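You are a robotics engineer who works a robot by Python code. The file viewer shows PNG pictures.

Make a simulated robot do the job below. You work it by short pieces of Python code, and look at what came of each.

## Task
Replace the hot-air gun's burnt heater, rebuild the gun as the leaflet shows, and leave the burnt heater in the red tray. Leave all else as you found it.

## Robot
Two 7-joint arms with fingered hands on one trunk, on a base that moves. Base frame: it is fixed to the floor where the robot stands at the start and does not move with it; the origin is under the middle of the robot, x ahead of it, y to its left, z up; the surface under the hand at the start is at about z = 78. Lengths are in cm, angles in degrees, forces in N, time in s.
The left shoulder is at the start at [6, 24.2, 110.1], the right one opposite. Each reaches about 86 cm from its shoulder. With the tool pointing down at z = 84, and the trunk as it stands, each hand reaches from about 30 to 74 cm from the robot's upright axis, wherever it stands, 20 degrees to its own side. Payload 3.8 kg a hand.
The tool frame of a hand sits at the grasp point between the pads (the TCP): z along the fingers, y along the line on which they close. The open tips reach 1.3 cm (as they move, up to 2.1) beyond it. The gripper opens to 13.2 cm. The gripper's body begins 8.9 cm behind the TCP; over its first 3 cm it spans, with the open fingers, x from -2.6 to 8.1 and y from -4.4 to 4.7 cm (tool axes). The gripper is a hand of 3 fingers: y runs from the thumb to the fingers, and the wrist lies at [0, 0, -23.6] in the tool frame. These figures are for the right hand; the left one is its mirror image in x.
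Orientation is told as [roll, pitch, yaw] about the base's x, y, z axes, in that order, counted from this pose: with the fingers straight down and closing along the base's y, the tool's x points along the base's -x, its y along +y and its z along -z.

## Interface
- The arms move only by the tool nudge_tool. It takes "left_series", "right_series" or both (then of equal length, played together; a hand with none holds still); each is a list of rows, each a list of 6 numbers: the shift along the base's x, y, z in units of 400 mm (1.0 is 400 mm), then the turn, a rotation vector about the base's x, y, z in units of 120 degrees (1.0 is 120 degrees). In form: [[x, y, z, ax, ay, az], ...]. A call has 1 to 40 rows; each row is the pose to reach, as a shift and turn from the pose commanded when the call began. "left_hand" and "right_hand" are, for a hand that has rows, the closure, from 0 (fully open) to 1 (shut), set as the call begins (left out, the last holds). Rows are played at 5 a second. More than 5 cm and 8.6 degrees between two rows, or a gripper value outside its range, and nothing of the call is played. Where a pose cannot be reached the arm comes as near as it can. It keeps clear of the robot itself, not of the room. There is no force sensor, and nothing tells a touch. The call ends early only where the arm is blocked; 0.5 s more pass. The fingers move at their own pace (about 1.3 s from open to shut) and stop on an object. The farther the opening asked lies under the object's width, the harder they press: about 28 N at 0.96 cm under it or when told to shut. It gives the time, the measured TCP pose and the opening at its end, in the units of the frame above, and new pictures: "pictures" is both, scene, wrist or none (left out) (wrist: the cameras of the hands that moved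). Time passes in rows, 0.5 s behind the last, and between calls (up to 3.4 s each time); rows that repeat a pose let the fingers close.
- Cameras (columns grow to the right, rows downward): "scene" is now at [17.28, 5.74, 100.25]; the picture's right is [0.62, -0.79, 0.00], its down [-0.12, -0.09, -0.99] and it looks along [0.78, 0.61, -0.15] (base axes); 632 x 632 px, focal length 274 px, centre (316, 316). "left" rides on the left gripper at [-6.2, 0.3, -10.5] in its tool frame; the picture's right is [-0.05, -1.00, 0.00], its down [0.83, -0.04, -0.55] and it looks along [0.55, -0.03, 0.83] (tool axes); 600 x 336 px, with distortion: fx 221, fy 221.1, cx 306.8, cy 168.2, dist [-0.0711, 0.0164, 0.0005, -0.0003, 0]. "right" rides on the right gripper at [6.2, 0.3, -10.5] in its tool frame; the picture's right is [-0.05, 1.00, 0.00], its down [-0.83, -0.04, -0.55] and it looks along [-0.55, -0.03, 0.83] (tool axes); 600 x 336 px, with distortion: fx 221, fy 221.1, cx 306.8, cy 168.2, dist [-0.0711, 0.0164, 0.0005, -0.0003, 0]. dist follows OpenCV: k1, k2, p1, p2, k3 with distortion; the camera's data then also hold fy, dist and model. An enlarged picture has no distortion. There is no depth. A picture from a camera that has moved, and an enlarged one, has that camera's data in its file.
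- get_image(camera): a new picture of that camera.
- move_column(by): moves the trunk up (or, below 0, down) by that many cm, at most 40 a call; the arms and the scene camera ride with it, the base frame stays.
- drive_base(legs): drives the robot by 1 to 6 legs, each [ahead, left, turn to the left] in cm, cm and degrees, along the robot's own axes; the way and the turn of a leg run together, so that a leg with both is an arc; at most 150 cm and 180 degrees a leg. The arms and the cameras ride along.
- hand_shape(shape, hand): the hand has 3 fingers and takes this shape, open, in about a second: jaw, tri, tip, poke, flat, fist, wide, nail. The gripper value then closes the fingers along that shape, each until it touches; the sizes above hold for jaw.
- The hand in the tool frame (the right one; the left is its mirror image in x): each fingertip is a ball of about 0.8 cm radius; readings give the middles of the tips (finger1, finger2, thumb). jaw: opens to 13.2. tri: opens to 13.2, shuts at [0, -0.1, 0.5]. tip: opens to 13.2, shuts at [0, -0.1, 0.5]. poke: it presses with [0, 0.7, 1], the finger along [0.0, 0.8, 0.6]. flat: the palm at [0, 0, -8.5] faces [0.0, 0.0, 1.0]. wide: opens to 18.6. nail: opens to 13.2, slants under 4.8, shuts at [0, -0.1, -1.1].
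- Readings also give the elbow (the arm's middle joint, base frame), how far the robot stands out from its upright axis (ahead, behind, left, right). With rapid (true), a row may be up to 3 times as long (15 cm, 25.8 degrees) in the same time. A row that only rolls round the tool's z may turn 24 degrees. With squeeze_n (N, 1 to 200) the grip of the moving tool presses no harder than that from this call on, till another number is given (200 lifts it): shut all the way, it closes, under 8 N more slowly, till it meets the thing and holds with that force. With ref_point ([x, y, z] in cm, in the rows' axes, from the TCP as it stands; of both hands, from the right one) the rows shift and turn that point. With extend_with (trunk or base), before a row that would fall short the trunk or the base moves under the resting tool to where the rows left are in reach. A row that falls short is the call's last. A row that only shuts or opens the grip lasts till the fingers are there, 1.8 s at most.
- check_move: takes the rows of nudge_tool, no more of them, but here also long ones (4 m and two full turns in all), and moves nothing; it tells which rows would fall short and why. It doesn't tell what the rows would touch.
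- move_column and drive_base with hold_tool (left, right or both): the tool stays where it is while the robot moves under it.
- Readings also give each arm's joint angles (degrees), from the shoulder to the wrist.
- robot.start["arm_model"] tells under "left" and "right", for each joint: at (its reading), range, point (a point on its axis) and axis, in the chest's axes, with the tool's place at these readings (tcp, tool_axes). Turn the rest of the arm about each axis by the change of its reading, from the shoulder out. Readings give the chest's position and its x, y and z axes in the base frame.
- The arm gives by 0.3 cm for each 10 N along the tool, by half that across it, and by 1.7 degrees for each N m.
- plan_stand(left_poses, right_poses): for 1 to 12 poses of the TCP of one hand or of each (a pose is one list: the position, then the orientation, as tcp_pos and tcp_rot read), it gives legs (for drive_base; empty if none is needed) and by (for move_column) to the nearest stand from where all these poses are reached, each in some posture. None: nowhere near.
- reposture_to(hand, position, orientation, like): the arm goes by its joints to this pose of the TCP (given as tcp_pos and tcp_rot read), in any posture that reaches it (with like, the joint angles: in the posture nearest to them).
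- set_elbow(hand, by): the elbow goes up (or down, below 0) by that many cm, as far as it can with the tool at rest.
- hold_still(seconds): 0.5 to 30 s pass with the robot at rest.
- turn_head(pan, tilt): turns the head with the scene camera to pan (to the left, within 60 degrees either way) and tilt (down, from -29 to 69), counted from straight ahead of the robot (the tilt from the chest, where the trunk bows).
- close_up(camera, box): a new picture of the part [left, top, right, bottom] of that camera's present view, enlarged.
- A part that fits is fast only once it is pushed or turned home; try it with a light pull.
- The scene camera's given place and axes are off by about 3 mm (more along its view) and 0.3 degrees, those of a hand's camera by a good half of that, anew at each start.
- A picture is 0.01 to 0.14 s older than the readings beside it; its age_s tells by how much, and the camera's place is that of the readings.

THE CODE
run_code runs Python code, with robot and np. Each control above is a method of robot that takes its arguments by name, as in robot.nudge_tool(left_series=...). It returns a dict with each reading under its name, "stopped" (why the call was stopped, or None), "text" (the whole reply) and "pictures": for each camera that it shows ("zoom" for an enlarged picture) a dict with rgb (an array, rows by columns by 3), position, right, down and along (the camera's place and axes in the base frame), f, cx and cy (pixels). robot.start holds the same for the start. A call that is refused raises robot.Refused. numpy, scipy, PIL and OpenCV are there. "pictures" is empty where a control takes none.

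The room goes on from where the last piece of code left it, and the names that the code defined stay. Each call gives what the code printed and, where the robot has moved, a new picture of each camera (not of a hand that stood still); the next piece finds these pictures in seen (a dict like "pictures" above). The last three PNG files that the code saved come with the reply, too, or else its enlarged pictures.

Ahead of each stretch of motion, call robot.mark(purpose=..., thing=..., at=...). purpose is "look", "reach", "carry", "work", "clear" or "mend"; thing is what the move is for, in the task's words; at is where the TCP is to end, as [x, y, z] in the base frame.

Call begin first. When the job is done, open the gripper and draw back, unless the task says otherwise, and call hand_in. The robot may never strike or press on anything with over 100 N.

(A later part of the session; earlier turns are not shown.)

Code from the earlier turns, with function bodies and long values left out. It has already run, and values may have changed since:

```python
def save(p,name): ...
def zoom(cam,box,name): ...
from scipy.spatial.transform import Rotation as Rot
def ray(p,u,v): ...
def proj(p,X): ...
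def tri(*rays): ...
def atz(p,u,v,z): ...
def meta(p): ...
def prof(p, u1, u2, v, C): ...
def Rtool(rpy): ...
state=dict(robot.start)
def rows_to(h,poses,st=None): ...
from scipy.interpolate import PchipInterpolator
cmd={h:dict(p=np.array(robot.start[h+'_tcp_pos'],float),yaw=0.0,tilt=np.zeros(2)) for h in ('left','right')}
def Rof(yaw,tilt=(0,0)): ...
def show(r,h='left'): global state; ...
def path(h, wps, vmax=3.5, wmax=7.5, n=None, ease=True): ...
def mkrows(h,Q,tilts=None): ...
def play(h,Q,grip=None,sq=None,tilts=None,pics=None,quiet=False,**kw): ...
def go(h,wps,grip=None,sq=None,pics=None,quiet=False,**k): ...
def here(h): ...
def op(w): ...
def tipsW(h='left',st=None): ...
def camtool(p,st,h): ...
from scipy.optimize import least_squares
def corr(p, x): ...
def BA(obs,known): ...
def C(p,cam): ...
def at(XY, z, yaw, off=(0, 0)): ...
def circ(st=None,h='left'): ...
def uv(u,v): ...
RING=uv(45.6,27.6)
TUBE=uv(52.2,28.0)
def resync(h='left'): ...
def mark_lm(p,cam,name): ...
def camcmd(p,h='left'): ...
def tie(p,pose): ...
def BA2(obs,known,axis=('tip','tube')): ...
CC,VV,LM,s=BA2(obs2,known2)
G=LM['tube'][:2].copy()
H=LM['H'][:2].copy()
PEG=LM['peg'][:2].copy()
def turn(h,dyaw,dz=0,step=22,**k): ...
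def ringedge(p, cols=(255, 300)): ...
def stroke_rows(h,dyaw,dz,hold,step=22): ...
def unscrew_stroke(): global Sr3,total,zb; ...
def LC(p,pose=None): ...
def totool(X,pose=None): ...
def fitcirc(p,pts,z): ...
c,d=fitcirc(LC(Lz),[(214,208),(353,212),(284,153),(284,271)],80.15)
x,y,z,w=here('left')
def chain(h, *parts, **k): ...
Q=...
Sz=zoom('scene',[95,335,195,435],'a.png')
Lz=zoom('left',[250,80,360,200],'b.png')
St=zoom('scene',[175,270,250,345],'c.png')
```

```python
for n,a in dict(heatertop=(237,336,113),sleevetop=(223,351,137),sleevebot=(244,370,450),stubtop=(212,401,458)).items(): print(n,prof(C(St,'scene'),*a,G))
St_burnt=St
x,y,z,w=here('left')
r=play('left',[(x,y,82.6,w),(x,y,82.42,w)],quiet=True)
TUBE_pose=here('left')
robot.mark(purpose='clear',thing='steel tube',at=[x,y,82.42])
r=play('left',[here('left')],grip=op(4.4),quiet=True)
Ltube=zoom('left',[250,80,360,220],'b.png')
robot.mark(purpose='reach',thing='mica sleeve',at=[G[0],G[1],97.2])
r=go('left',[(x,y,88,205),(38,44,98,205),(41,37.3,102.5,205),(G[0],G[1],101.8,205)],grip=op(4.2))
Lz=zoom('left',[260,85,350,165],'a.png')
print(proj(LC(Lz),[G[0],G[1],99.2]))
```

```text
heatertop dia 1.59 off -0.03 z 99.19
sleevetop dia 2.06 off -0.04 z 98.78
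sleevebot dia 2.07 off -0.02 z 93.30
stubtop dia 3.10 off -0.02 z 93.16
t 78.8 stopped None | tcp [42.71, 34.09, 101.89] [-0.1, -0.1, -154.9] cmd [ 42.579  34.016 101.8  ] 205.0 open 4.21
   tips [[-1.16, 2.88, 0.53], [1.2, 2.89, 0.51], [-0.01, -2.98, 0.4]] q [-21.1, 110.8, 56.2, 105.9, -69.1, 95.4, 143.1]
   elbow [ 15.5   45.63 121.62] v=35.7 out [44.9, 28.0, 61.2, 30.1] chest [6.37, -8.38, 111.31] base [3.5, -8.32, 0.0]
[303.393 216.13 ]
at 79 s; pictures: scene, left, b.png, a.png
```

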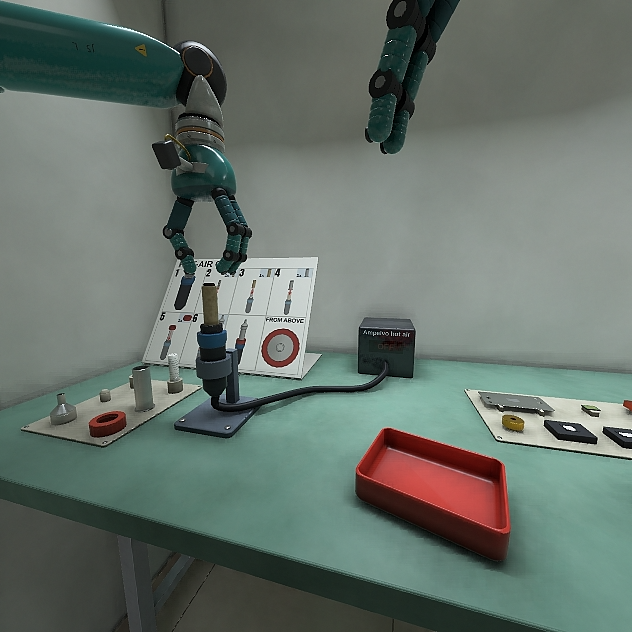

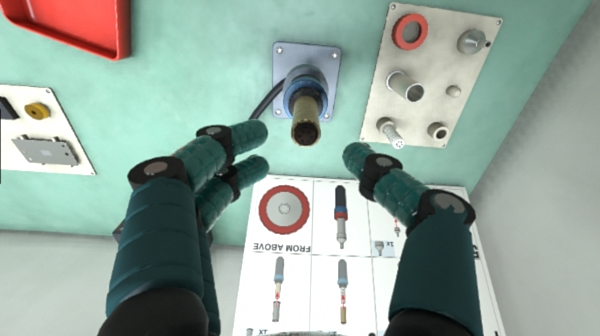

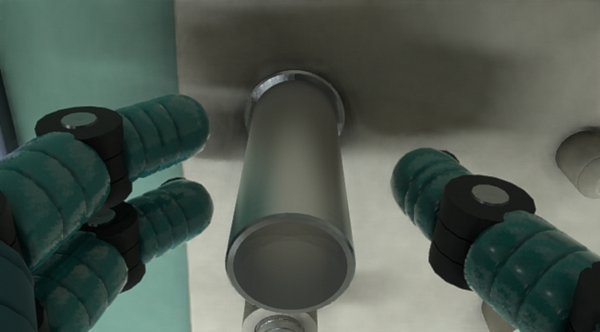

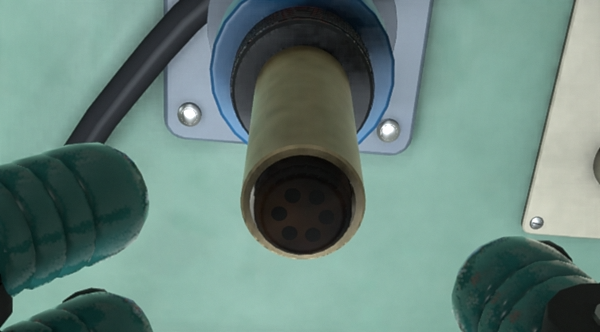

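```python
Lburnt_top=Lz; pose_burnt_top=here('left')
r=go('left',[at(G,97.0,205,(0.0,0.17))],vmax=2.2,quiet=True)
r=play('left',[here('left')],grip=1.0,sq=5)
print(circ())
SLV_grip=here('left')
Lslv0=zoom('left',[255,85,355,195],'b.png')
robot.mark(purpose='carry',thing='mica sleeve up off the heater, to the peg',at=[PEG[0],PEG[1],82.2])
x,y,z,w=here('left')
r=play('left',[(x,y,z+d,w) for d in (0.3,0.9,1.7,2.6,3.2)])
Sz=zoom('scene',[165,245,265,345],'a.png')
Lz=zoom('left',[255,85,355,195],'c.png')
```

```text
t 81.7 stopped None | tcp [42.53, 34.21, 96.95] [0.0, -0.1, -155.0] cmd [42.507 34.17  97.   ] 205.0 open 1.29
   tips [[-1.19, 1.57, 0.49], [1.15, 1.43, 0.54], [-0.06, -1.48, 0.4]] q [-24.0, 109.7, 51.5, 109.4, -72.2, 87.8, 143.3]
   elbow [ 15.33  45.62 120.97] v=35.8 out [44.9, 28.0, 61.6, 30.1] chest [6.36, -8.37, 111.31] base [3.5, -8.32, 0.0]
(array([-0.095,  0.241]), np.float64(1.8432158298058998))
t 83.2 stopped None | tcp [42.61, 34.09, 100.11] [-0.1, -0.1, -155.0] cmd [ 42.507  34.17  100.2  ] 205.0 open 1.22
   tips [[-1.19, 1.48, 0.49], [1.19, 1.26, 0.47], [-0.06, -1.48, 0.4]] q [-20.9, 110.2, 53.6, 107.3, -70.1, 92.9, 143.1]
   elbow [ 15.06  45.87 121.38] v=36.1 out [44.9, 28.0, 61.4, 30.1] chest [6.35, -8.35, 111.31] base [3.5, -8.32, 0.0]
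at 83 s; pictures: scene, left, b.png, a.png, c.png
```

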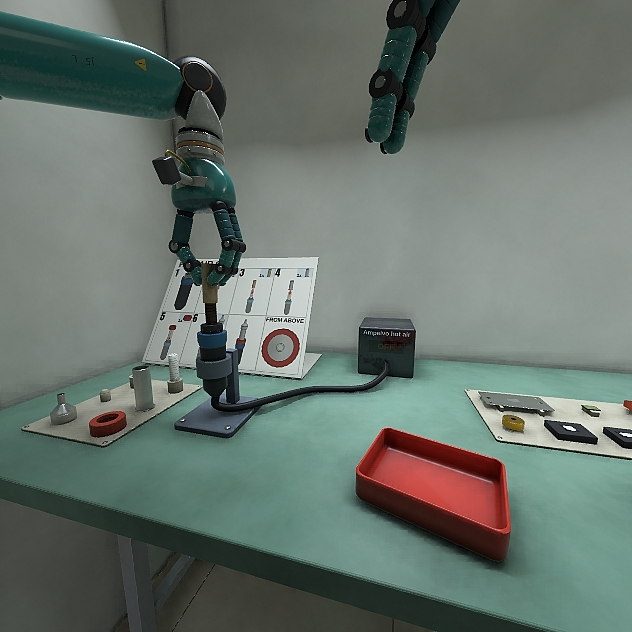

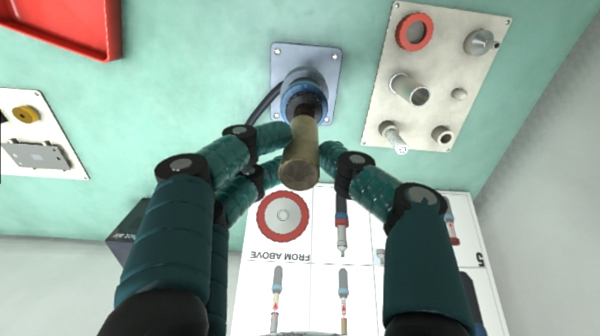

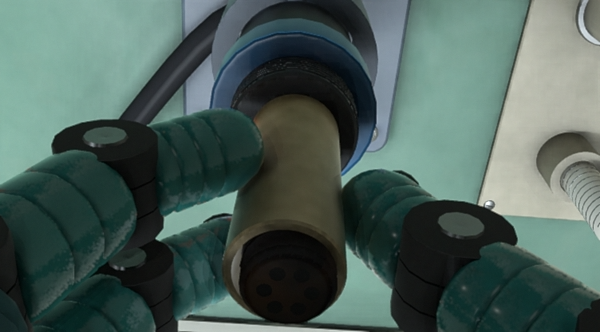

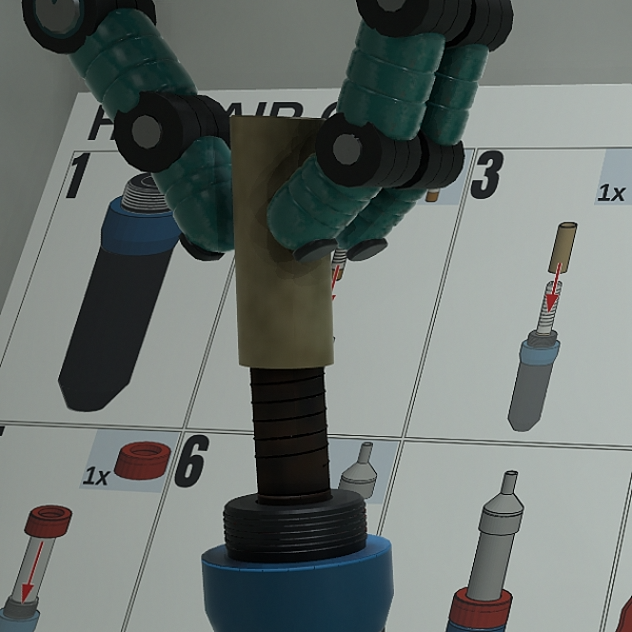

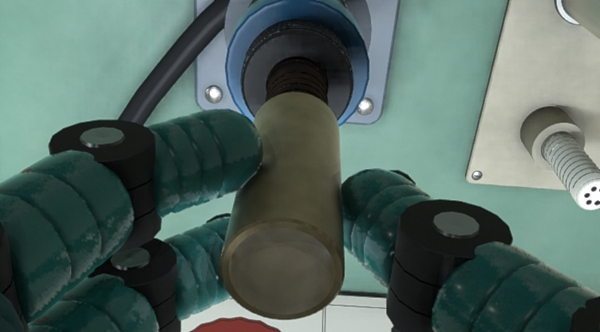

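```python
print('sleeve bot',prof(C(Sz,'scene'),239,333,363,G),'heater',prof(C(Sz,'scene'),251,325,372,G),prof(C(Sz,'scene'),257,332,497,G))
x,y,z,w=here('left')
a=at(PEG,0,205,(0,0.17))
Q=chain('left',[(x,y,zz,w) for zz in (100.7,101.7,102.9,104.0)],('path',[(42.1,35.2,104.6,205),(37.5,46,99,205),(34,54,91,205),(a[0],a[1],87,205),(a[0],a[1],84.6,205)]),vmax=3)
r=play('left',Q)
Sz=zoom('scene',[70,345,140,415],'a.png')
Lz=zoom('left',[255,75,355,195],'b.png')
St=zoom('scene',[175,270,250,345],'c.png')
```

```text
sleeve bot dia 2.03 off -0.03 z 96.42 heater dia 1.60 off 0.00 z 96.21 dia 1.64 off -0.02 z 93.26
t 87.1 stopped None | tcp [33.45, 55.0, 84.57] [-0.1, -0.1, -155.0] cmd [33.594 54.952 84.6  ] 205.0 open 1.2
   tips [[-1.11, 1.6, 0.46], [1.22, 1.38, 0.61], [0.06, -1.43, 0.29]] q [-26.2, 84.4, 41.8, 92.9, -89.7, 84.7, 107.5]
   elbow [  4.59  48.16 110.97] v=42.4 out [45.0, 28.0, 69.1, 30.1] chest [6.36, -8.39, 111.2] base [3.5, -8.32, 0.0]
at 87 s; pictures: scene, left, a.png, b.png, c.png
```

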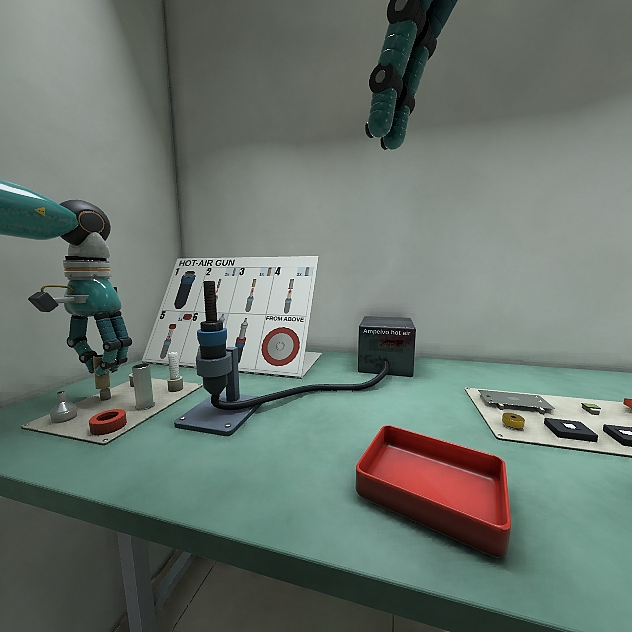

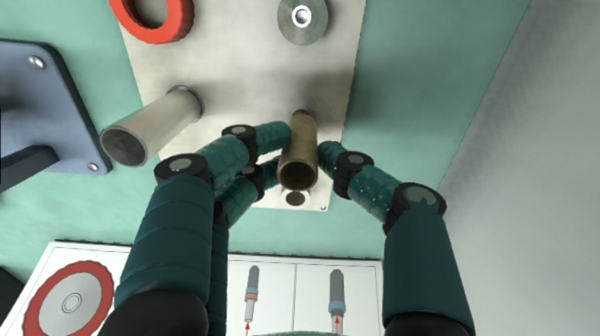

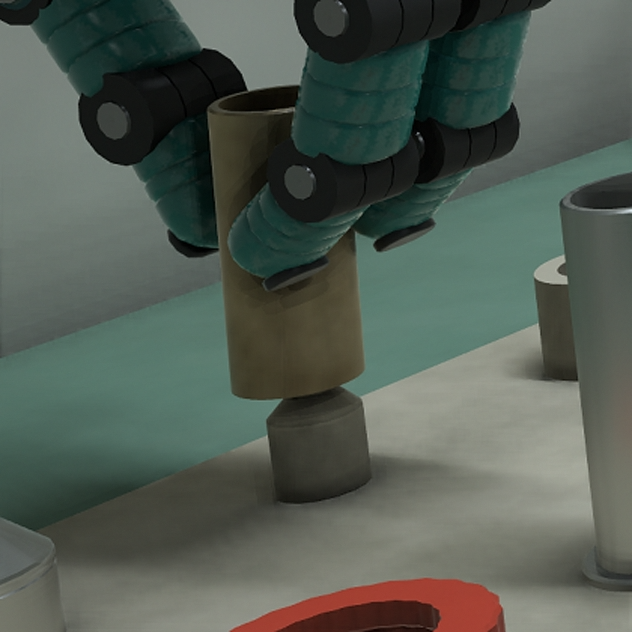

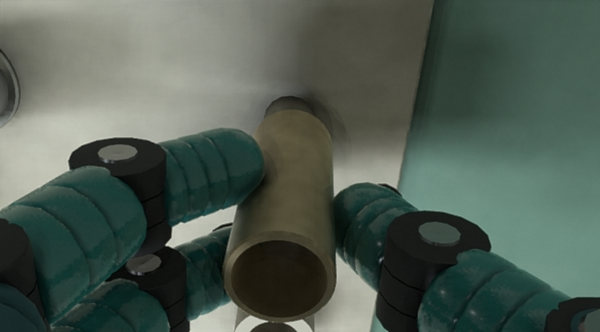

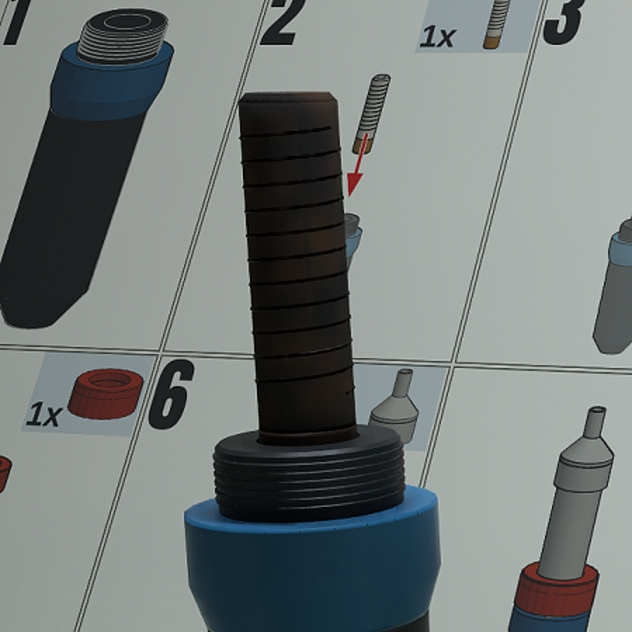

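```python
def fitcyl(sil,rims,r,x0,length=None,fix_tilt=False,verbose=True):
    # sil: [(cam,(u,v))] on the silhouette; rims: [(cam,(u,v),height above bottom,radius)]
    def res(x):
        B=x[:3]; a=np.array([x[3],x[4],1.]); a/=np.linalg.norm(a); out=[]
        for it in sil:
            o,d=ray(it[0],*it[1]); n=np.cross(d,a); n/=np.linalg.norm(n); out.append(abs((B-o)@n)-(it[2] if len(it)>2 else r))
        for p,uv_,hh,rr_ in rims:
            o,d=ray(p,*uv_); Cc=B+a*hh; t=((Cc-o)@a)/(d@a); X=o+t*d; e=X-Cc; rad=e/np.linalg.norm(e)
            tang=np.cross(a,rad); n=np.cross(tang,d); n/=np.linalg.norm(n)
            out.append((np.linalg.norm(e)-rr_)*abs(n@rad))
        out+=list(x[3:5]*(100 if fix_tilt else 0.05))+[(x[2]-x0[2])*0.05]
        return np.array(out)
    s=least_squares(res,np.r_[x0,0,0])
    if verbose: print('bottom',s.x[:3],'tilt deg',np.degrees(s.x[3:5]),'res',np.round(s.fun[:-3],2))
    return s.x
S=C(Sz,'scene'); L=LC(Lz)
xs=fitcyl([(S,(209,112)),(S,(231,385)),(S,(364,368)),(S,(356,240)),(L,(332,135)),(L,(334,200)),(L,(233,220))],
 [(S,(280,399),0,1.025),(L,(294,109),0,1.025)]+[(L,q,5.6,1.025) for q in [(224,275),(336,278),(280,230),(280,321)]],1.025,[PEG[0],PEG[1],80.8])
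xp=fitcyl([(S,(267,425)),(S,(364,405)),(S,(275,490)),(S,(371,474))],[(S,(305,502),0,0.735),(L,(290,96),0,0.735),(L,(266,110),0,0.735),(L,(310,104),0,0.735)],0.735,[PEG[0],PEG[1],78.36],fix_tilt=True)
print(xp[:2]-xs[:2],totool(xs[:3]))
print('burnt heater',prof(C(St,'scene'),238,338,100,G),prof(C(St,'scene'),259,357,428,G))
St_burnt=St
```

```text
bottom [33.465 54.625 80.795] tilt deg [ 2.528 -0.587] res [ 0.09  0.04 -0.05 -0.05 -0.04 -0.03  0.02  0.13 -0.12 -0.   -0.03 -0.06  0.06]
bottom [33.658 54.644 78.46 ] tilt deg [-0.001  0.   ] res [ 0.06 -0.02  0.06 -0.04  0.06 -0.12  0.04 -0.1 ]
[0.193 0.019] [-0.256  0.241  3.805]
burnt heater dia 1.61 off -0.02 z 99.10 dia 1.61 off -0.02 z 93.38
at 87 s; pictures: none, as the robot has not moved
```

```python
x,y,z,w=here('left'); x+=0.24; y+=0.03
r=play('left',[(x,y,zz,w) for zz in (84.5,84.1,83.5,82.9,82.45,82.22)])
Sz=zoom('scene',[70,345,140,415],'a.png')
Lz=zoom('left',[255,75,355,195],'b.png')
```

```text
t 88.7 stopped None | tcp [33.9, 54.97, 82.17] [-0.1, -0.1, -155.0] cmd [33.834 54.982 82.22 ] 205.0 open 1.16
   tips [[-1.11, 1.6, 0.46], [1.22, 1.38, 0.61], [0.06, -1.43, 0.29]] q [-24.2, 85.1, 36.2, 91.9, -89.9, 80.9, 107.5]
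   elbow [  5.29  48.15 110.75] v=42.1 out [44.9, 28.0, 69.1, 30.1] chest [6.34, -8.41, 111.2] base [3.5, -8.32, 0.0]
at 89 s; pictures: scene, left, a.png, b.png
```

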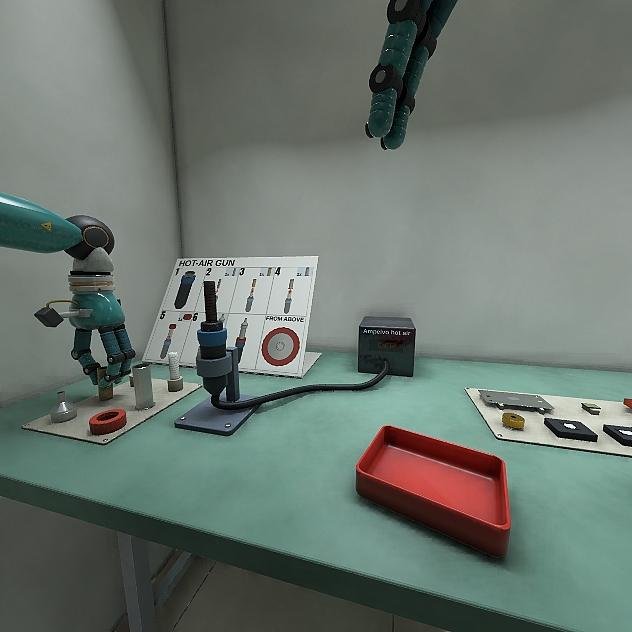

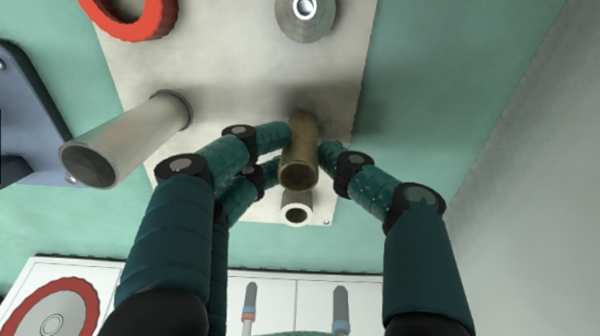

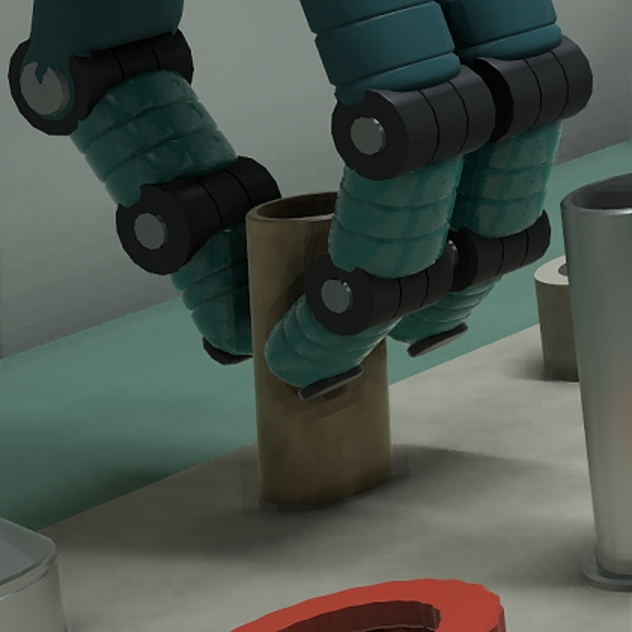

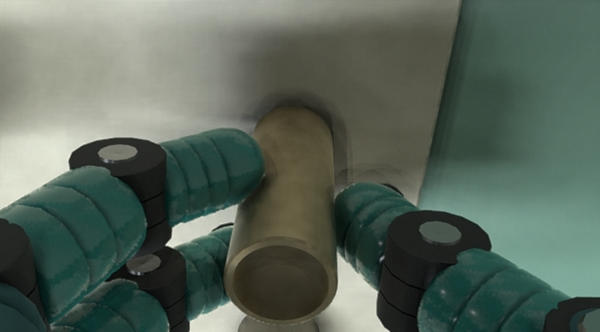

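```python
SLV_pose=here('left')
x,y,z,w=here('left')
robot.mark(purpose='clear',thing='mica sleeve',at=[x,y,z])
r=play('left',[here('left')],grip=op(3.6),quiet=True)
Lslv=zoom('left',[255,75,355,195],'b.png')
robot.mark(purpose='reach',thing='new heater',at=[H[0],H[1],83.4])
r=go('left',[(x,y,87.0,205),(38,52.3,89.6,205),(H[0],H[1],88.3,205)],vmax=2.6)
Lz=zoom('left',[260,85,350,165],'a.png')
print(proj(LC(Lz),LM['H']))
Sz=zoom('scene',[330,400,540,580],'c.png'); Stray=Sz
pR=resync('right'); print(pR,state['right_tcp_pos'],state['right_tcp_rot'])
```

```text
t 92.1 stopped None | tcp [43.22, 48.95, 88.11] [-0.2, -0.1, -154.9] cmd [43.224 49.032 88.3  ] 205.0 open 3.63
   tips [[-1.13, 2.62, 0.54], [1.24, 2.61, 0.55], [0.0, -2.69, 0.38]] q [-20.1, 108.9, 25.2, 88.1, -71.5, 73.3, 115.5]
   elbow [ 14.53  46.45 119.35] v=36.9 out [44.9, 28.0, 63.9, 30.1] chest [6.31, -8.37, 111.43] base [3.5, -8.32, 0.0]
[301.614 213.894]
[ 39.856  -1.29  110.437] [39.84, -1.3, 110.56] [0.0, 0.0, -0.1]
at 92 s; pictures: scene, left, b.png, a.png, c.png
```

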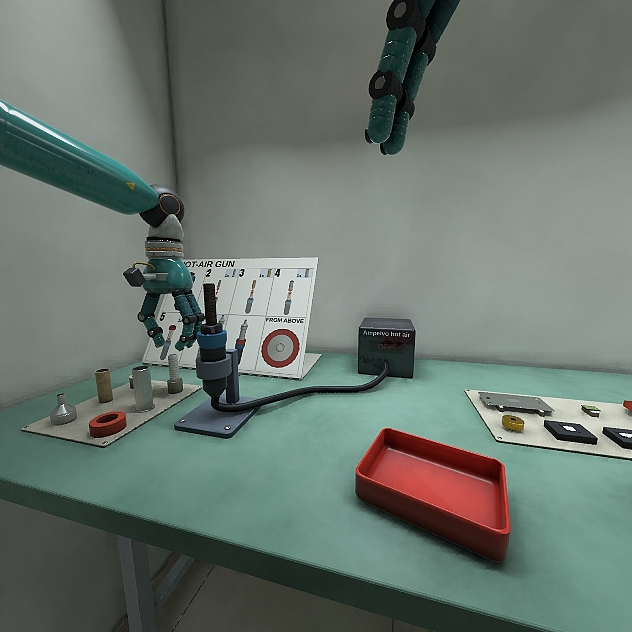

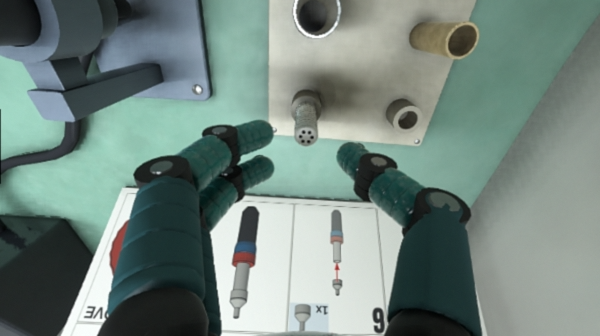

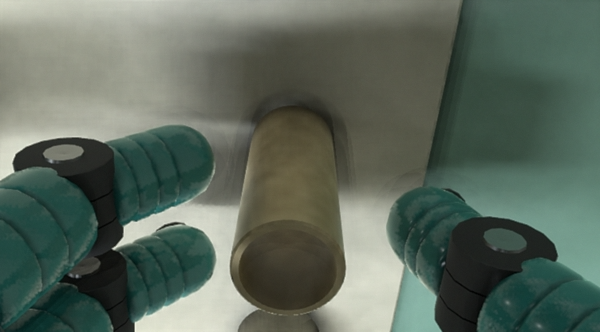

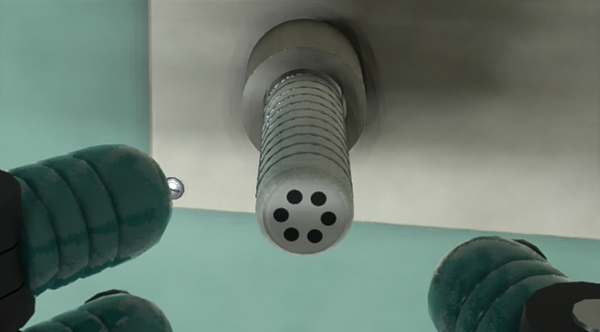

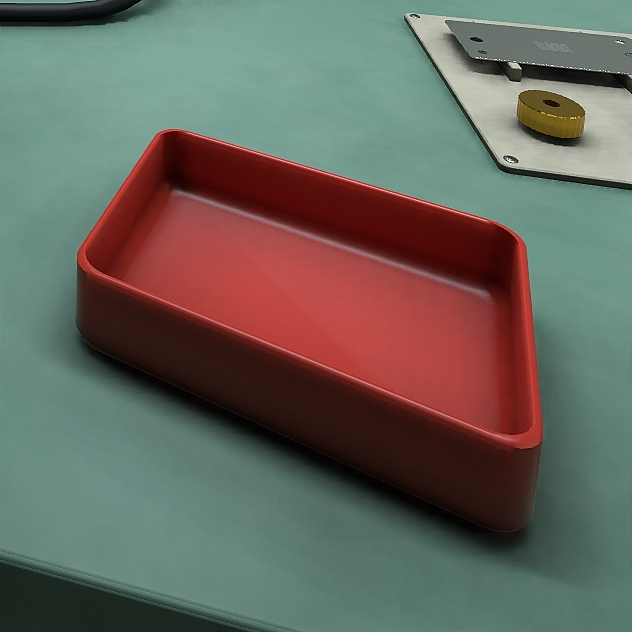

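```python
from scipy.spatial.transform import Slerp
Lnew_top=Lz; pose_new_top=here('left')
Rt=zoom('right',[280,65,390,150],'a.png')
S=C(Stray,'scene')
for z in (80.4,80.7,81.0): print(z,[atz(S,*q,z)[:2] for q in [(163,124),(72,258),(545,457),(526,228)]])
print('bottom',[atz(S,*q,78.05)[:2] for q in [(72,335),(525,542)]])
RC=dict(p=pR.copy(),R=Rot.from_euler('z',-0.05,degrees=True))   # R: rotation from the reference (fingers down) pose
def side(az,pitch=0):
    # fingers along azimuth az, pitched down by pitch, hand camera on top
    return Rot.from_euler('z',az-90,degrees=True)*Rot.from_euler('x',90-pitch,degrees=True)*Rot.from_euler('z',-90,degrees=True)
def rpath(wps,vmax=3.5,wmax=7.6,start=None):
    st=start or (RC['p'],RC['R'])
    P=np.array([st[0]]+[w[0] for w in wps],float); Rs=Rot.concatenate([st[1]]+[w[1] for w in wps])
    ang=np.degrees((Rs[1:]*Rs[:-1].inv()).magnitude())
    L=np.maximum(np.linalg.norm(np.diff(P,axis=0),axis=1)/vmax,ang/wmax)+1e-6; s=np.r_[0,np.cumsum(L)]
    f=PchipInterpolator(s,P,axis=0); g=Slerp(s,Rs); N=max(2,int(np.ceil(s[-1]))+2)
    while True:
        v=np.ones(N)
        if N>=4: v[0]=0.4; v[1]=0.8; v[-1]=0.3; v[-2]=0.7
        t=np.minimum(np.cumsum(v)/v.sum()*s[-1],s[-1]); Q=f(t); RR=g(t)
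        al=Rot.concatenate([st[1],RR])
        if np.linalg.norm(np.diff(np.vstack([P[0],Q]),axis=0),axis=1).max()<4.9 and np.degrees((al[1:]*al[:-1].inv()).magnitude()).max()<8.4: return [(Q[i],RR[i]) for i in range(N)]
        N+=1
def rrows(Q): return [[float(a) for a in list((np.array(p)-RC['p'])/40)+list((R*RC['R'].inv()).as_rotvec(degrees=True)/120)] for p,R in Q]
def rplay(Q,grip=None,sq=None,quiet=False,**kw):
    a=dict(right_series=rrows(Q))
    if grip is not None: a['right_hand']=float(grip)
    if sq is not None: a['squeeze_n']=sq
    r=robot.nudge_tool(**a,**kw); RC['p']=np.array(Q[-1][0],float); RC['R']=Q[-1][1]; cmd['right']['p']=RC['p'].copy()
    if not quiet or r['stopped']: show(r,'right')
    else: globals()['state']=r
    return r
print(side(90).as_matrix()@np.diag([-1.,1,-1]))
for az in (90,80,70):
    d=np.array([np.cos(np.radians(az)),np.sin(np.radians(az)),0]); g=np.array([G[0],G[1],96.4])
    Q=rpath([(g-d*14+[0,0,3],side(az,20)),(g-d*5,side(az)),(g-d*0.5,side(az)),(g-d*0.5+[0,0,4],side(az))])
    print(az,len(Q),robot.check_move(right_series=rrows(Q))['text'])
```

```text
80.4 [array([53.09 , 10.967]), array([43.275,  9.868]), array([44.508, -3.42 ]), array([54.77 , -2.312])]
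80.7 [array([52.609, 10.761]), array([42.939,  9.678]), array([44.154, -3.413]), array([54.263, -2.321])]
81.0 [array([52.128, 10.555]), array([42.604,  9.488]), array([43.8  , -3.405]), array([53.757, -2.33 ])]
bottom [array([42.689,  9.47 ]), array([44.116, -3.222])]
[[-0.  1.  0.]
 [ 0.  0.  1.]
 [ 1.  0. -0.]]
90 22 every row is in reach
right fingertips at the last pose, as now bent (base frame): [[50.0, 34.0, 101.6], [50.0, 34.0, 99.2], [35.1, 33.9, 100.4]]
80 23 every row is in reach
right fingertips at the last pose, as now bent (base frame): [[49.9, 32.7, 101.6], [49.9, 32.7, 99.2], [35.2, 35.2, 100.4]]
70 24 every row is in reach
right fingertips at the last pose, as now bent (base frame): [[49.5, 31.5, 101.6], [49.5, 31.5, 99.2], [35.5, 36.5, 100.4]]
at 92 s; pictures: scene, a.png
```

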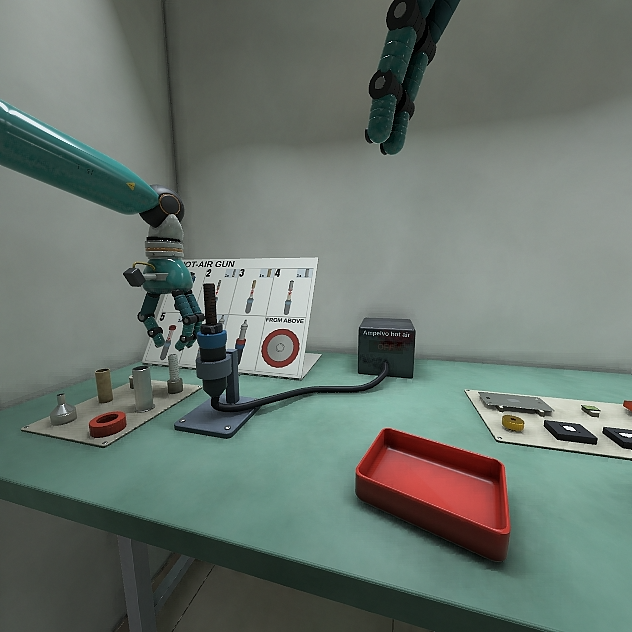

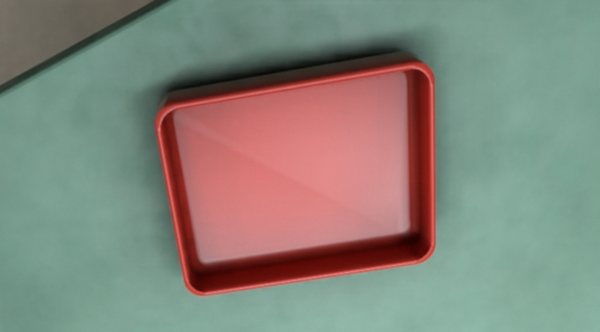

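```python
for z in (80.8,): print([atz(C(Rt,'right'),*q,z)[:2] for q in [(155,106),(436,57),(436,262),(184,299)]])
g=np.array([G[0],G[1],96.4]); d=np.array([0,1.,0])
robot.mark(purpose='reach',thing='burnt heater',at=list(g-d*0.45))
r=rplay(rpath([(g-d*14+[0,0,3],side(90,20)),(g-d*4,side(90))]),grip=op(4.6))
print(r['text'])
Rz=zoom('right',[240,50,380,190],'a.png')
Sz=zoom('scene',[170,250,290,370],'b.png')
```

```text
[array([43.905, -3.069]), array([42.476,  9.73 ]), array([52.535, 10.793]), array([53.924, -2.325])]
t 96.5 stopped None | tcp [42.4, 30.17, 96.36] [179.7, 89.9, 89.7] cmd [42.579 30.016 96.4  ] 0.0 open 4.6
   tips [[1.17, 3.07, 0.51], [-1.2, 3.18, 0.5], [-0.04, -3.2, 0.42]] q [95.6, 7.6, -79.1, 77.7, 75.2, 6.7, 86.2]
   elbow [ 39.92 -23.08 100.82] v=-37.0 out [45.6, 28.0, 63.9, 31.3] chest [6.25, -8.37, 111.14] base [3.5, -8.33, 0.0]
clock: 96.5
left_tcp_pos: [43.21, 48.95, 88.39]
left_tcp_rot: [-0.1, -0.1, -155.0]
left_opening: 3.63
left_shape: jaw
left_fingertips: [[-1.13, 2.62, 0.54], [1.24, 2.61, 0.55], [0.0, -2.69, 0.38]]
left_joint angles: [-17.0, 107.5, 24.1, 88.5, -72.9, 74.9, 115.9]
left_elbow: [14.55, 46.7, 118.84]
right_tcp_pos: [42.4, 30.17, 96.36]
right_tcp_rot: [179.7, 89.9, 89.7]
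right_opening: 4.6
right_shape: jaw
right_fingertips: [[1.17, 3.07, 0.51], [-1.2, 3.18, 0.5], [-0.04, -3.2, 0.42]]
right_joint angles: [95.6, 7.6, -79.1, 77.7, 75.2, 6.7, 86.2]
right_elbow: [39.92, -23.08, 100.82]
right joints allow a turn about the tool's z of: [90.0, -360.0]
trunk travel left (down, up): [-41.0, 7.1]
robot x, y, heading: [3.5, -8.33, 0.0]
stands out: [45.6, 28.0, 63.9, 31.3]
chest position: [6.25, -8.37, 111.14]
chest axes: [[0.9248, -0.0007, -0.3806], [0.0008, 1.0, 0.0], [0.3806, -0.0003, 0.9248]]
head pan, tilt: [38.3, 8.7]
at 96 s; pictures: scene, right, a.png, b.png
```

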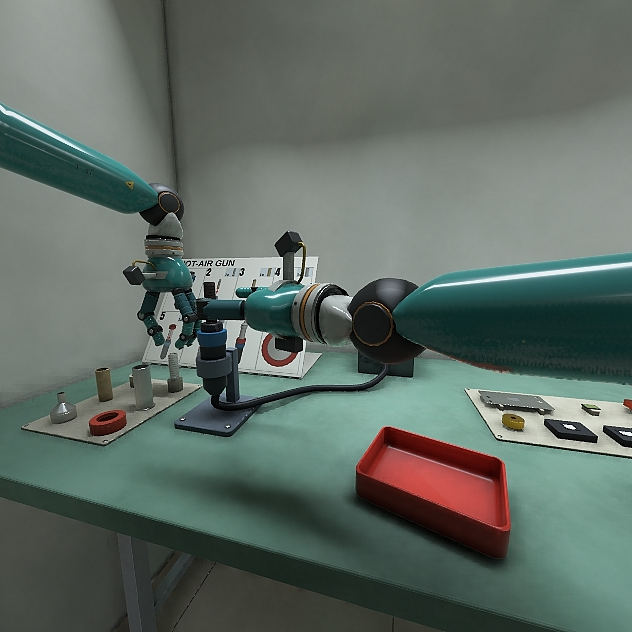

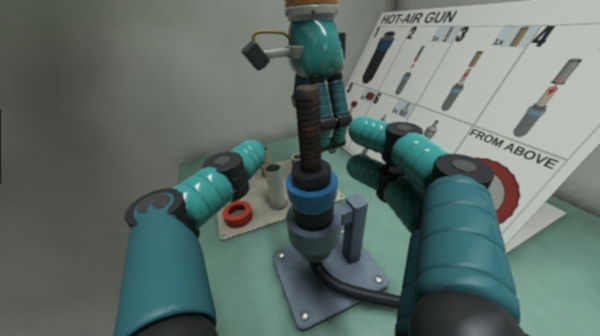

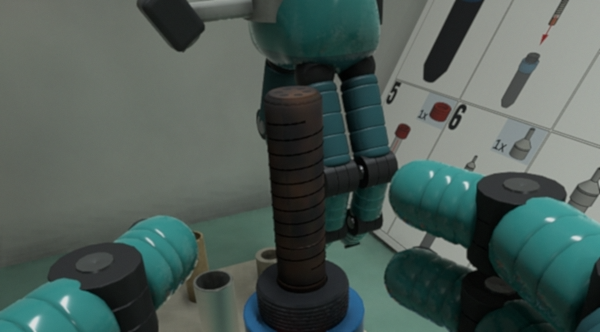

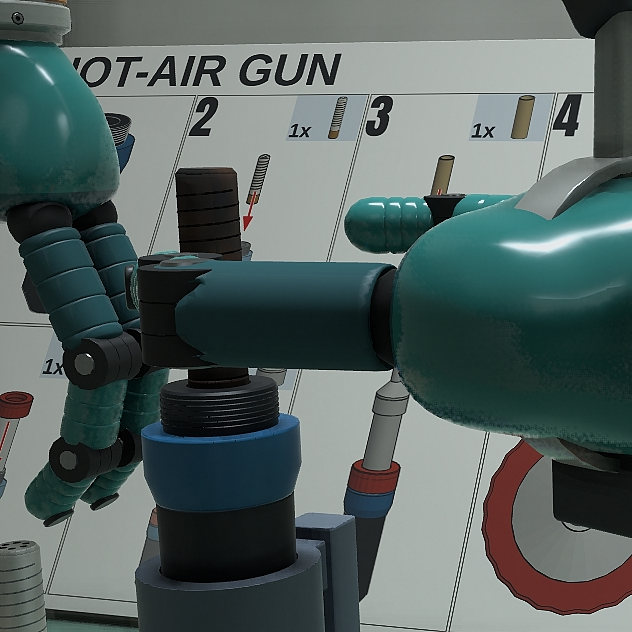

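```python
Rm=RC['R'].as_matrix()@np.diag([-1.,1,-1])
print(Rm.T@(Rz['position']-RC['p']))
def RCam(p):
    Rm=RC['R'].as_matrix()@np.diag([-1.,1,-1]); q=dict(p); q['position']=RC['p']+Rm@np.array([6.2,0.3,-10.55]); return C(q,'right')
for cam in (C(Rz,'right'),RCam(Rz)):
    print(proj(cam,[G[0],G[1],99.17]),proj(cam,[G[0],G[1],93.2]))
    print([proj(cam,RC['p']+Rm@np.array(t)) for t in state['right_fingertips']])
    print(prof(cam,264,321,100,G),prof(cam,278,326,270,G))
print(proj(C(Sz,'scene'),RC['p']+Rm@np.array(state['right_fingertips'][0])))
```

```text
[  6.17    0.141 -10.426]
[296.381  88.731] [305.379 276.362]
[array([436.601, 191.989]), array([431.55 , 279.939]), array([169.713, 252.921])]
dia 1.53 off -0.12 z 98.89 dia 1.57 off -0.10 z 93.48
[290.516  89.126] [300.579 275.302]
[array([428.146, 191.344]), array([423.99 , 278.505]), array([164.496, 251.703])]
dia 1.55 off 0.04 z 98.89 dia 1.58 off 0.06 z 93.43
[380.316 228.019]
at 96 s; pictures: none, as the robot has not moved
```

```python
gp=np.array([G[0]+0.13,G[1]-0.55,96.4])
r=rplay(rpath([(gp,side(90))],vmax=1.8),quiet=True)
r=rplay([(gp,side(90))],grip=1.0,sq=18)
Rz=zoom('right',[240,70,380,230],'a.png')
Sz=zoom('scene',[160,250,280,370],'b.png')
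```

```text
t 99.8 stopped None | tcp [42.73, 33.52, 96.43] [-118.2, 89.8, 151.9] cmd [42.709 33.466 96.4  ] 0.0 open 1.32
   tips [[1.24, 1.21, 0.51], [-1.2, 1.25, 0.53], [-0.01, -1.46, 0.39]] q [102.1, 1.8, -84.9, 68.0, 73.9, 12.4, 95.1]
   elbow [ 39.38 -19.15 103.21] v=-33.2 out [44.7, 28.0, 63.9, 31.7] chest [6.25, -8.36, 111.14] base [3.5, -8.32, 0.0]
at 100 s; pictures: scene, right, a.png, b.png
```

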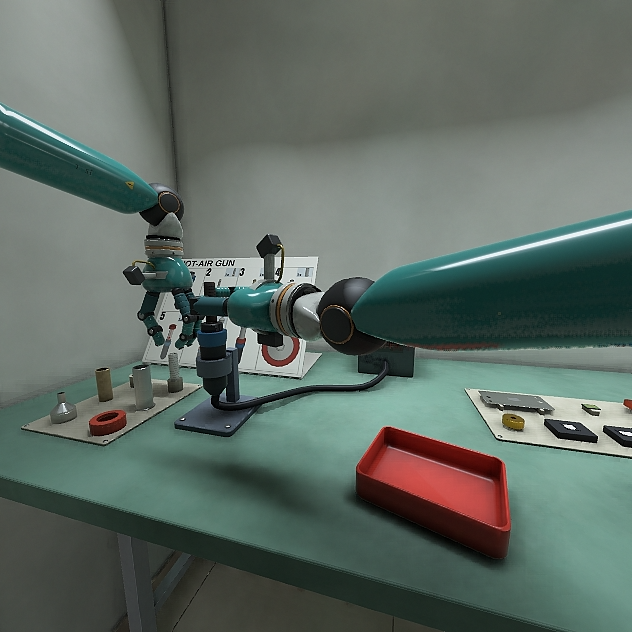

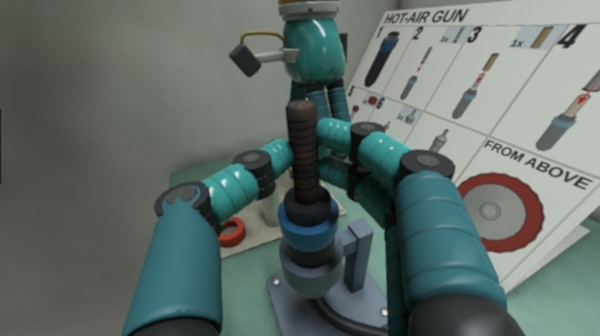

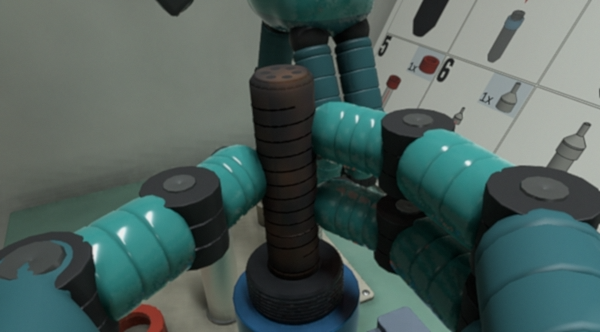

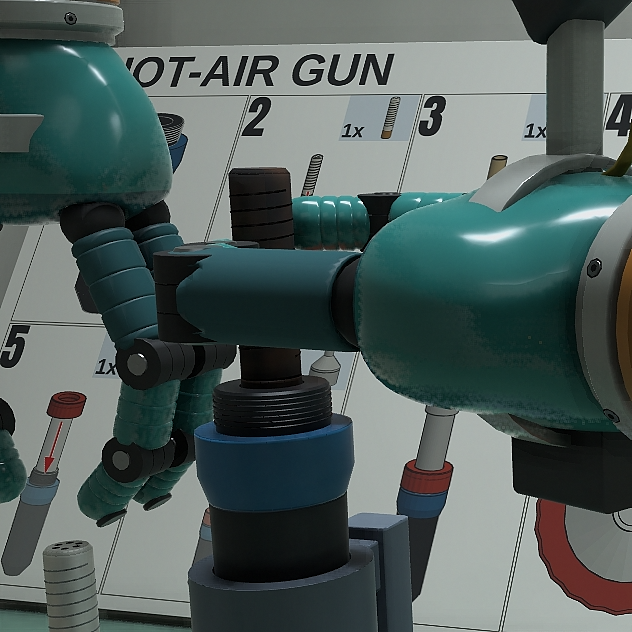

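```python
robot.mark(purpose='work',thing='burnt heater: pull it out of the socket',at=list(gp+[0,0,3]))
r=rplay([(gp+[0,0,dz],side(90)) for dz in (0.15,0.4,0.7,1.1,1.6,2.2,2.7,3.0)])
Rz=zoom('right',[240,80,380,260],'a.png')
Sz=zoom('scene',[170,250,260,340],'b.png')
```

```text
t 101.7 stopped None | tcp [42.68, 33.38, 99.34] [-106.7, 89.9, 163.4] cmd [42.709 33.466 99.4  ] 0.0 open 1.32
   tips [[1.24, 1.21, 0.51], [-1.2, 1.25, 0.53], [-0.01, -1.46, 0.39]] q [102.2, 3.1, -79.9, 71.2, 75.3, 7.4, 92.2]
   elbow [ 39.61 -19.77 103.64] v=-33.9 out [45.0, 28.0, 63.9, 31.7] chest [6.25, -8.36, 111.14] base [3.5, -8.32, 0.0]
at 102 s; pictures: scene, right, a.png, b.png
```

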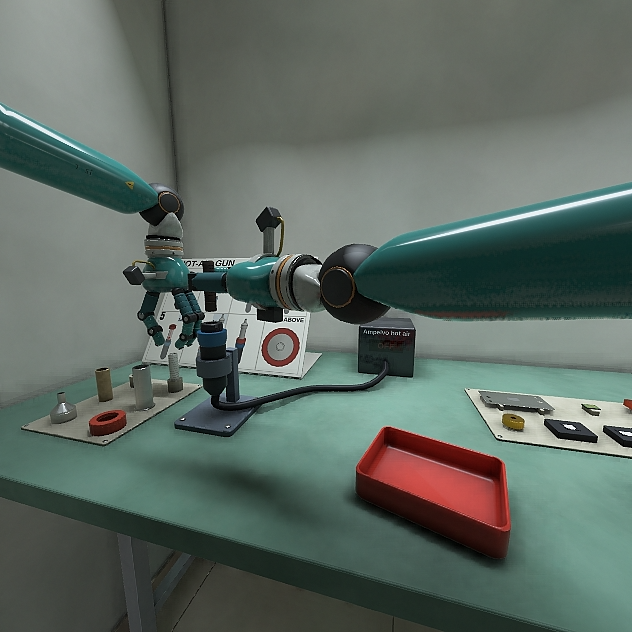

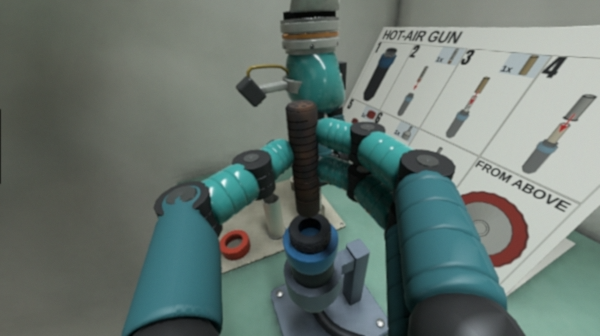

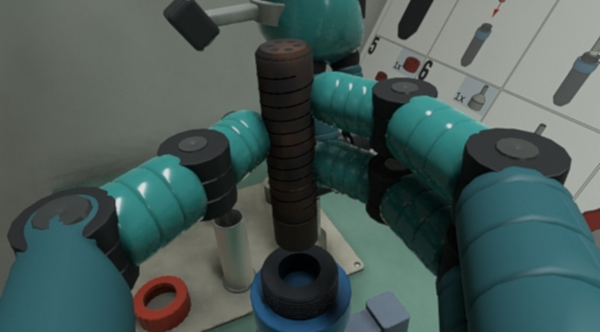

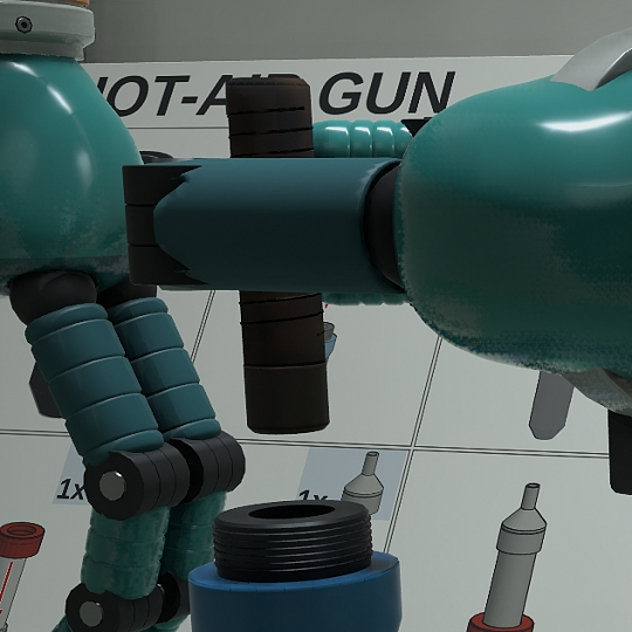

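```python
S=C(Sz,'scene'); print('bottom',prof(S,247,329,427,G),'top',prof(S,226,309,78,G),'socket',prof(S,246,334,511,G),'stub',prof(S,213,371,515,G))
Rdown=Rot.from_euler('z',-84.5,degrees=True)
TP=np.array([48.3,4.45,80.5])
robot.mark(purpose='carry',thing='burnt heater to the red tray',at=[48.3,4.45,79.9])
Q=rpath([(gp+[0.2,-4,4],side(90,5)),((46.5,11,94),side(94,62)),((TP[0],TP[1],85),Rdown),(TP,Rdown)])
ck=robot.check_move(right_series=rrows(Q)); print(len(Q),ck['text'])
if 'every row is in reach' in ck['text']:
    r=rplay(Q)
    Rz=zoom('right',[200,70,420,270],'a.png')
    Sz=zoom('scene',[345,370,525,550],'b.png')
```

```text
bottom dia 1.61 off 0.00 z 95.01 top dia 1.58 off 0.01 z 102.20 socket dia 1.73 off -0.06 z 93.23 stub dia 3.11 off -0.01 z 93.14
16 every row is in reach
right fingertips at the last pose, as now bent (base frame): [[49.4, 5.8, 80.0], [49.6, 3.4, 80.0], [46.8, 4.3, 80.2]]
t 105.3 stopped None | tcp [48.2, 4.51, 80.44] [0.0, 0.1, -84.5] cmd [48.3   4.45 80.5 ] 0.0 open 1.31
   tips [[1.24, 1.21, 0.51], [-1.2, 1.25, 0.53], [-0.01, -1.46, 0.39]] q [111.7, 14.9, -86.4, 75.6, 91.0, -77.6, 78.6]
   elbow [ 42.44 -24.   110.3 ] v=-38.9 out [50.5, 28.0, 63.9, 30.9] chest [6.24, -8.36, 111.16] base [3.5, -8.32, 0.0]
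at 105 s; pictures: scene, right, a.png, b.png
```

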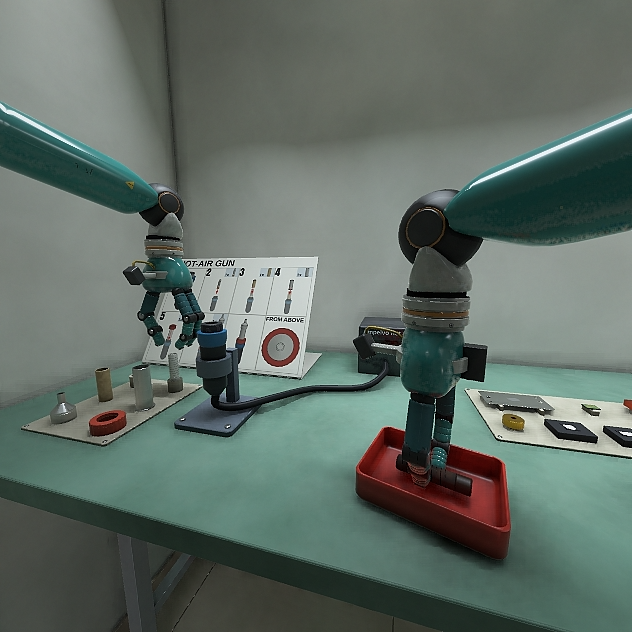

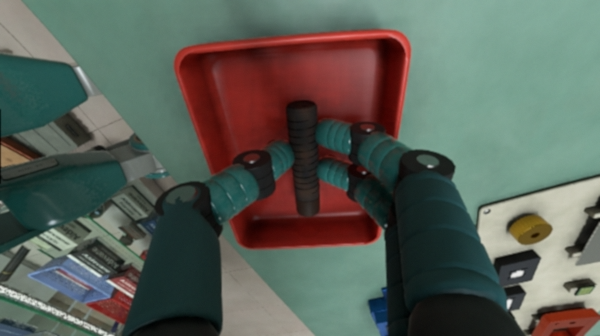

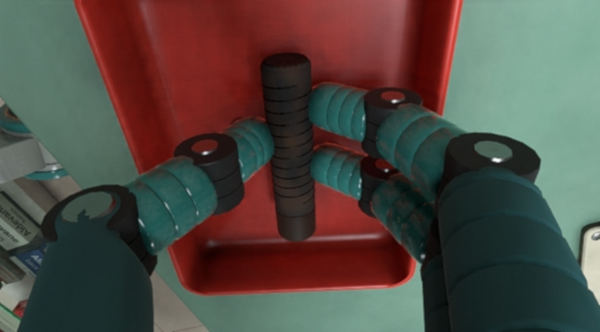

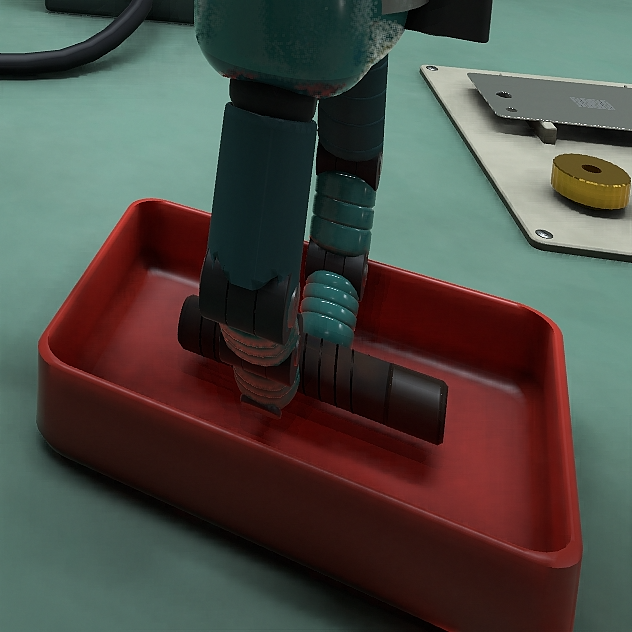

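```python
r=rplay([(np.array([48.3,4.45,z]),Rdown) for z in (80.2,79.95,79.8)],quiet=True)
robot.mark(purpose='clear',thing='burnt heater',at=[44,-4,100])
r=rplay([(RC['p'],Rdown)],grip=op(3.2),quiet=True)
r=rplay(rpath([((48.3,4.45,85),Rdown),((44,-4,100),Rdown)]))
Sz=zoom('scene',[345,400,525,580],'b.png')
Ssock=zoom('scene',[180,300,245,365],'a.png')
```

```text
t 109.7 stopped None | tcp [43.95, -3.97, 100.02] [0.0, 0.2, -84.5] cmd [ 44.  -4. 100.] 0.0 open 3.38
   tips [[1.18, 2.37, 0.46], [-1.22, 2.39, 0.49], [-0.09, -2.56, 0.49]] q [125.6, 36.8, -74.5, 100.0, 107.1, -90.9, 85.7]
   elbow [ 41.98 -33.74 122.25] v=-47.6 out [47.0, 28.0, 63.9, 31.9] chest [6.25, -8.26, 111.31] base [3.5, -8.32, 0.0]
at 110 s; pictures: scene, right, b.png, a.png
```

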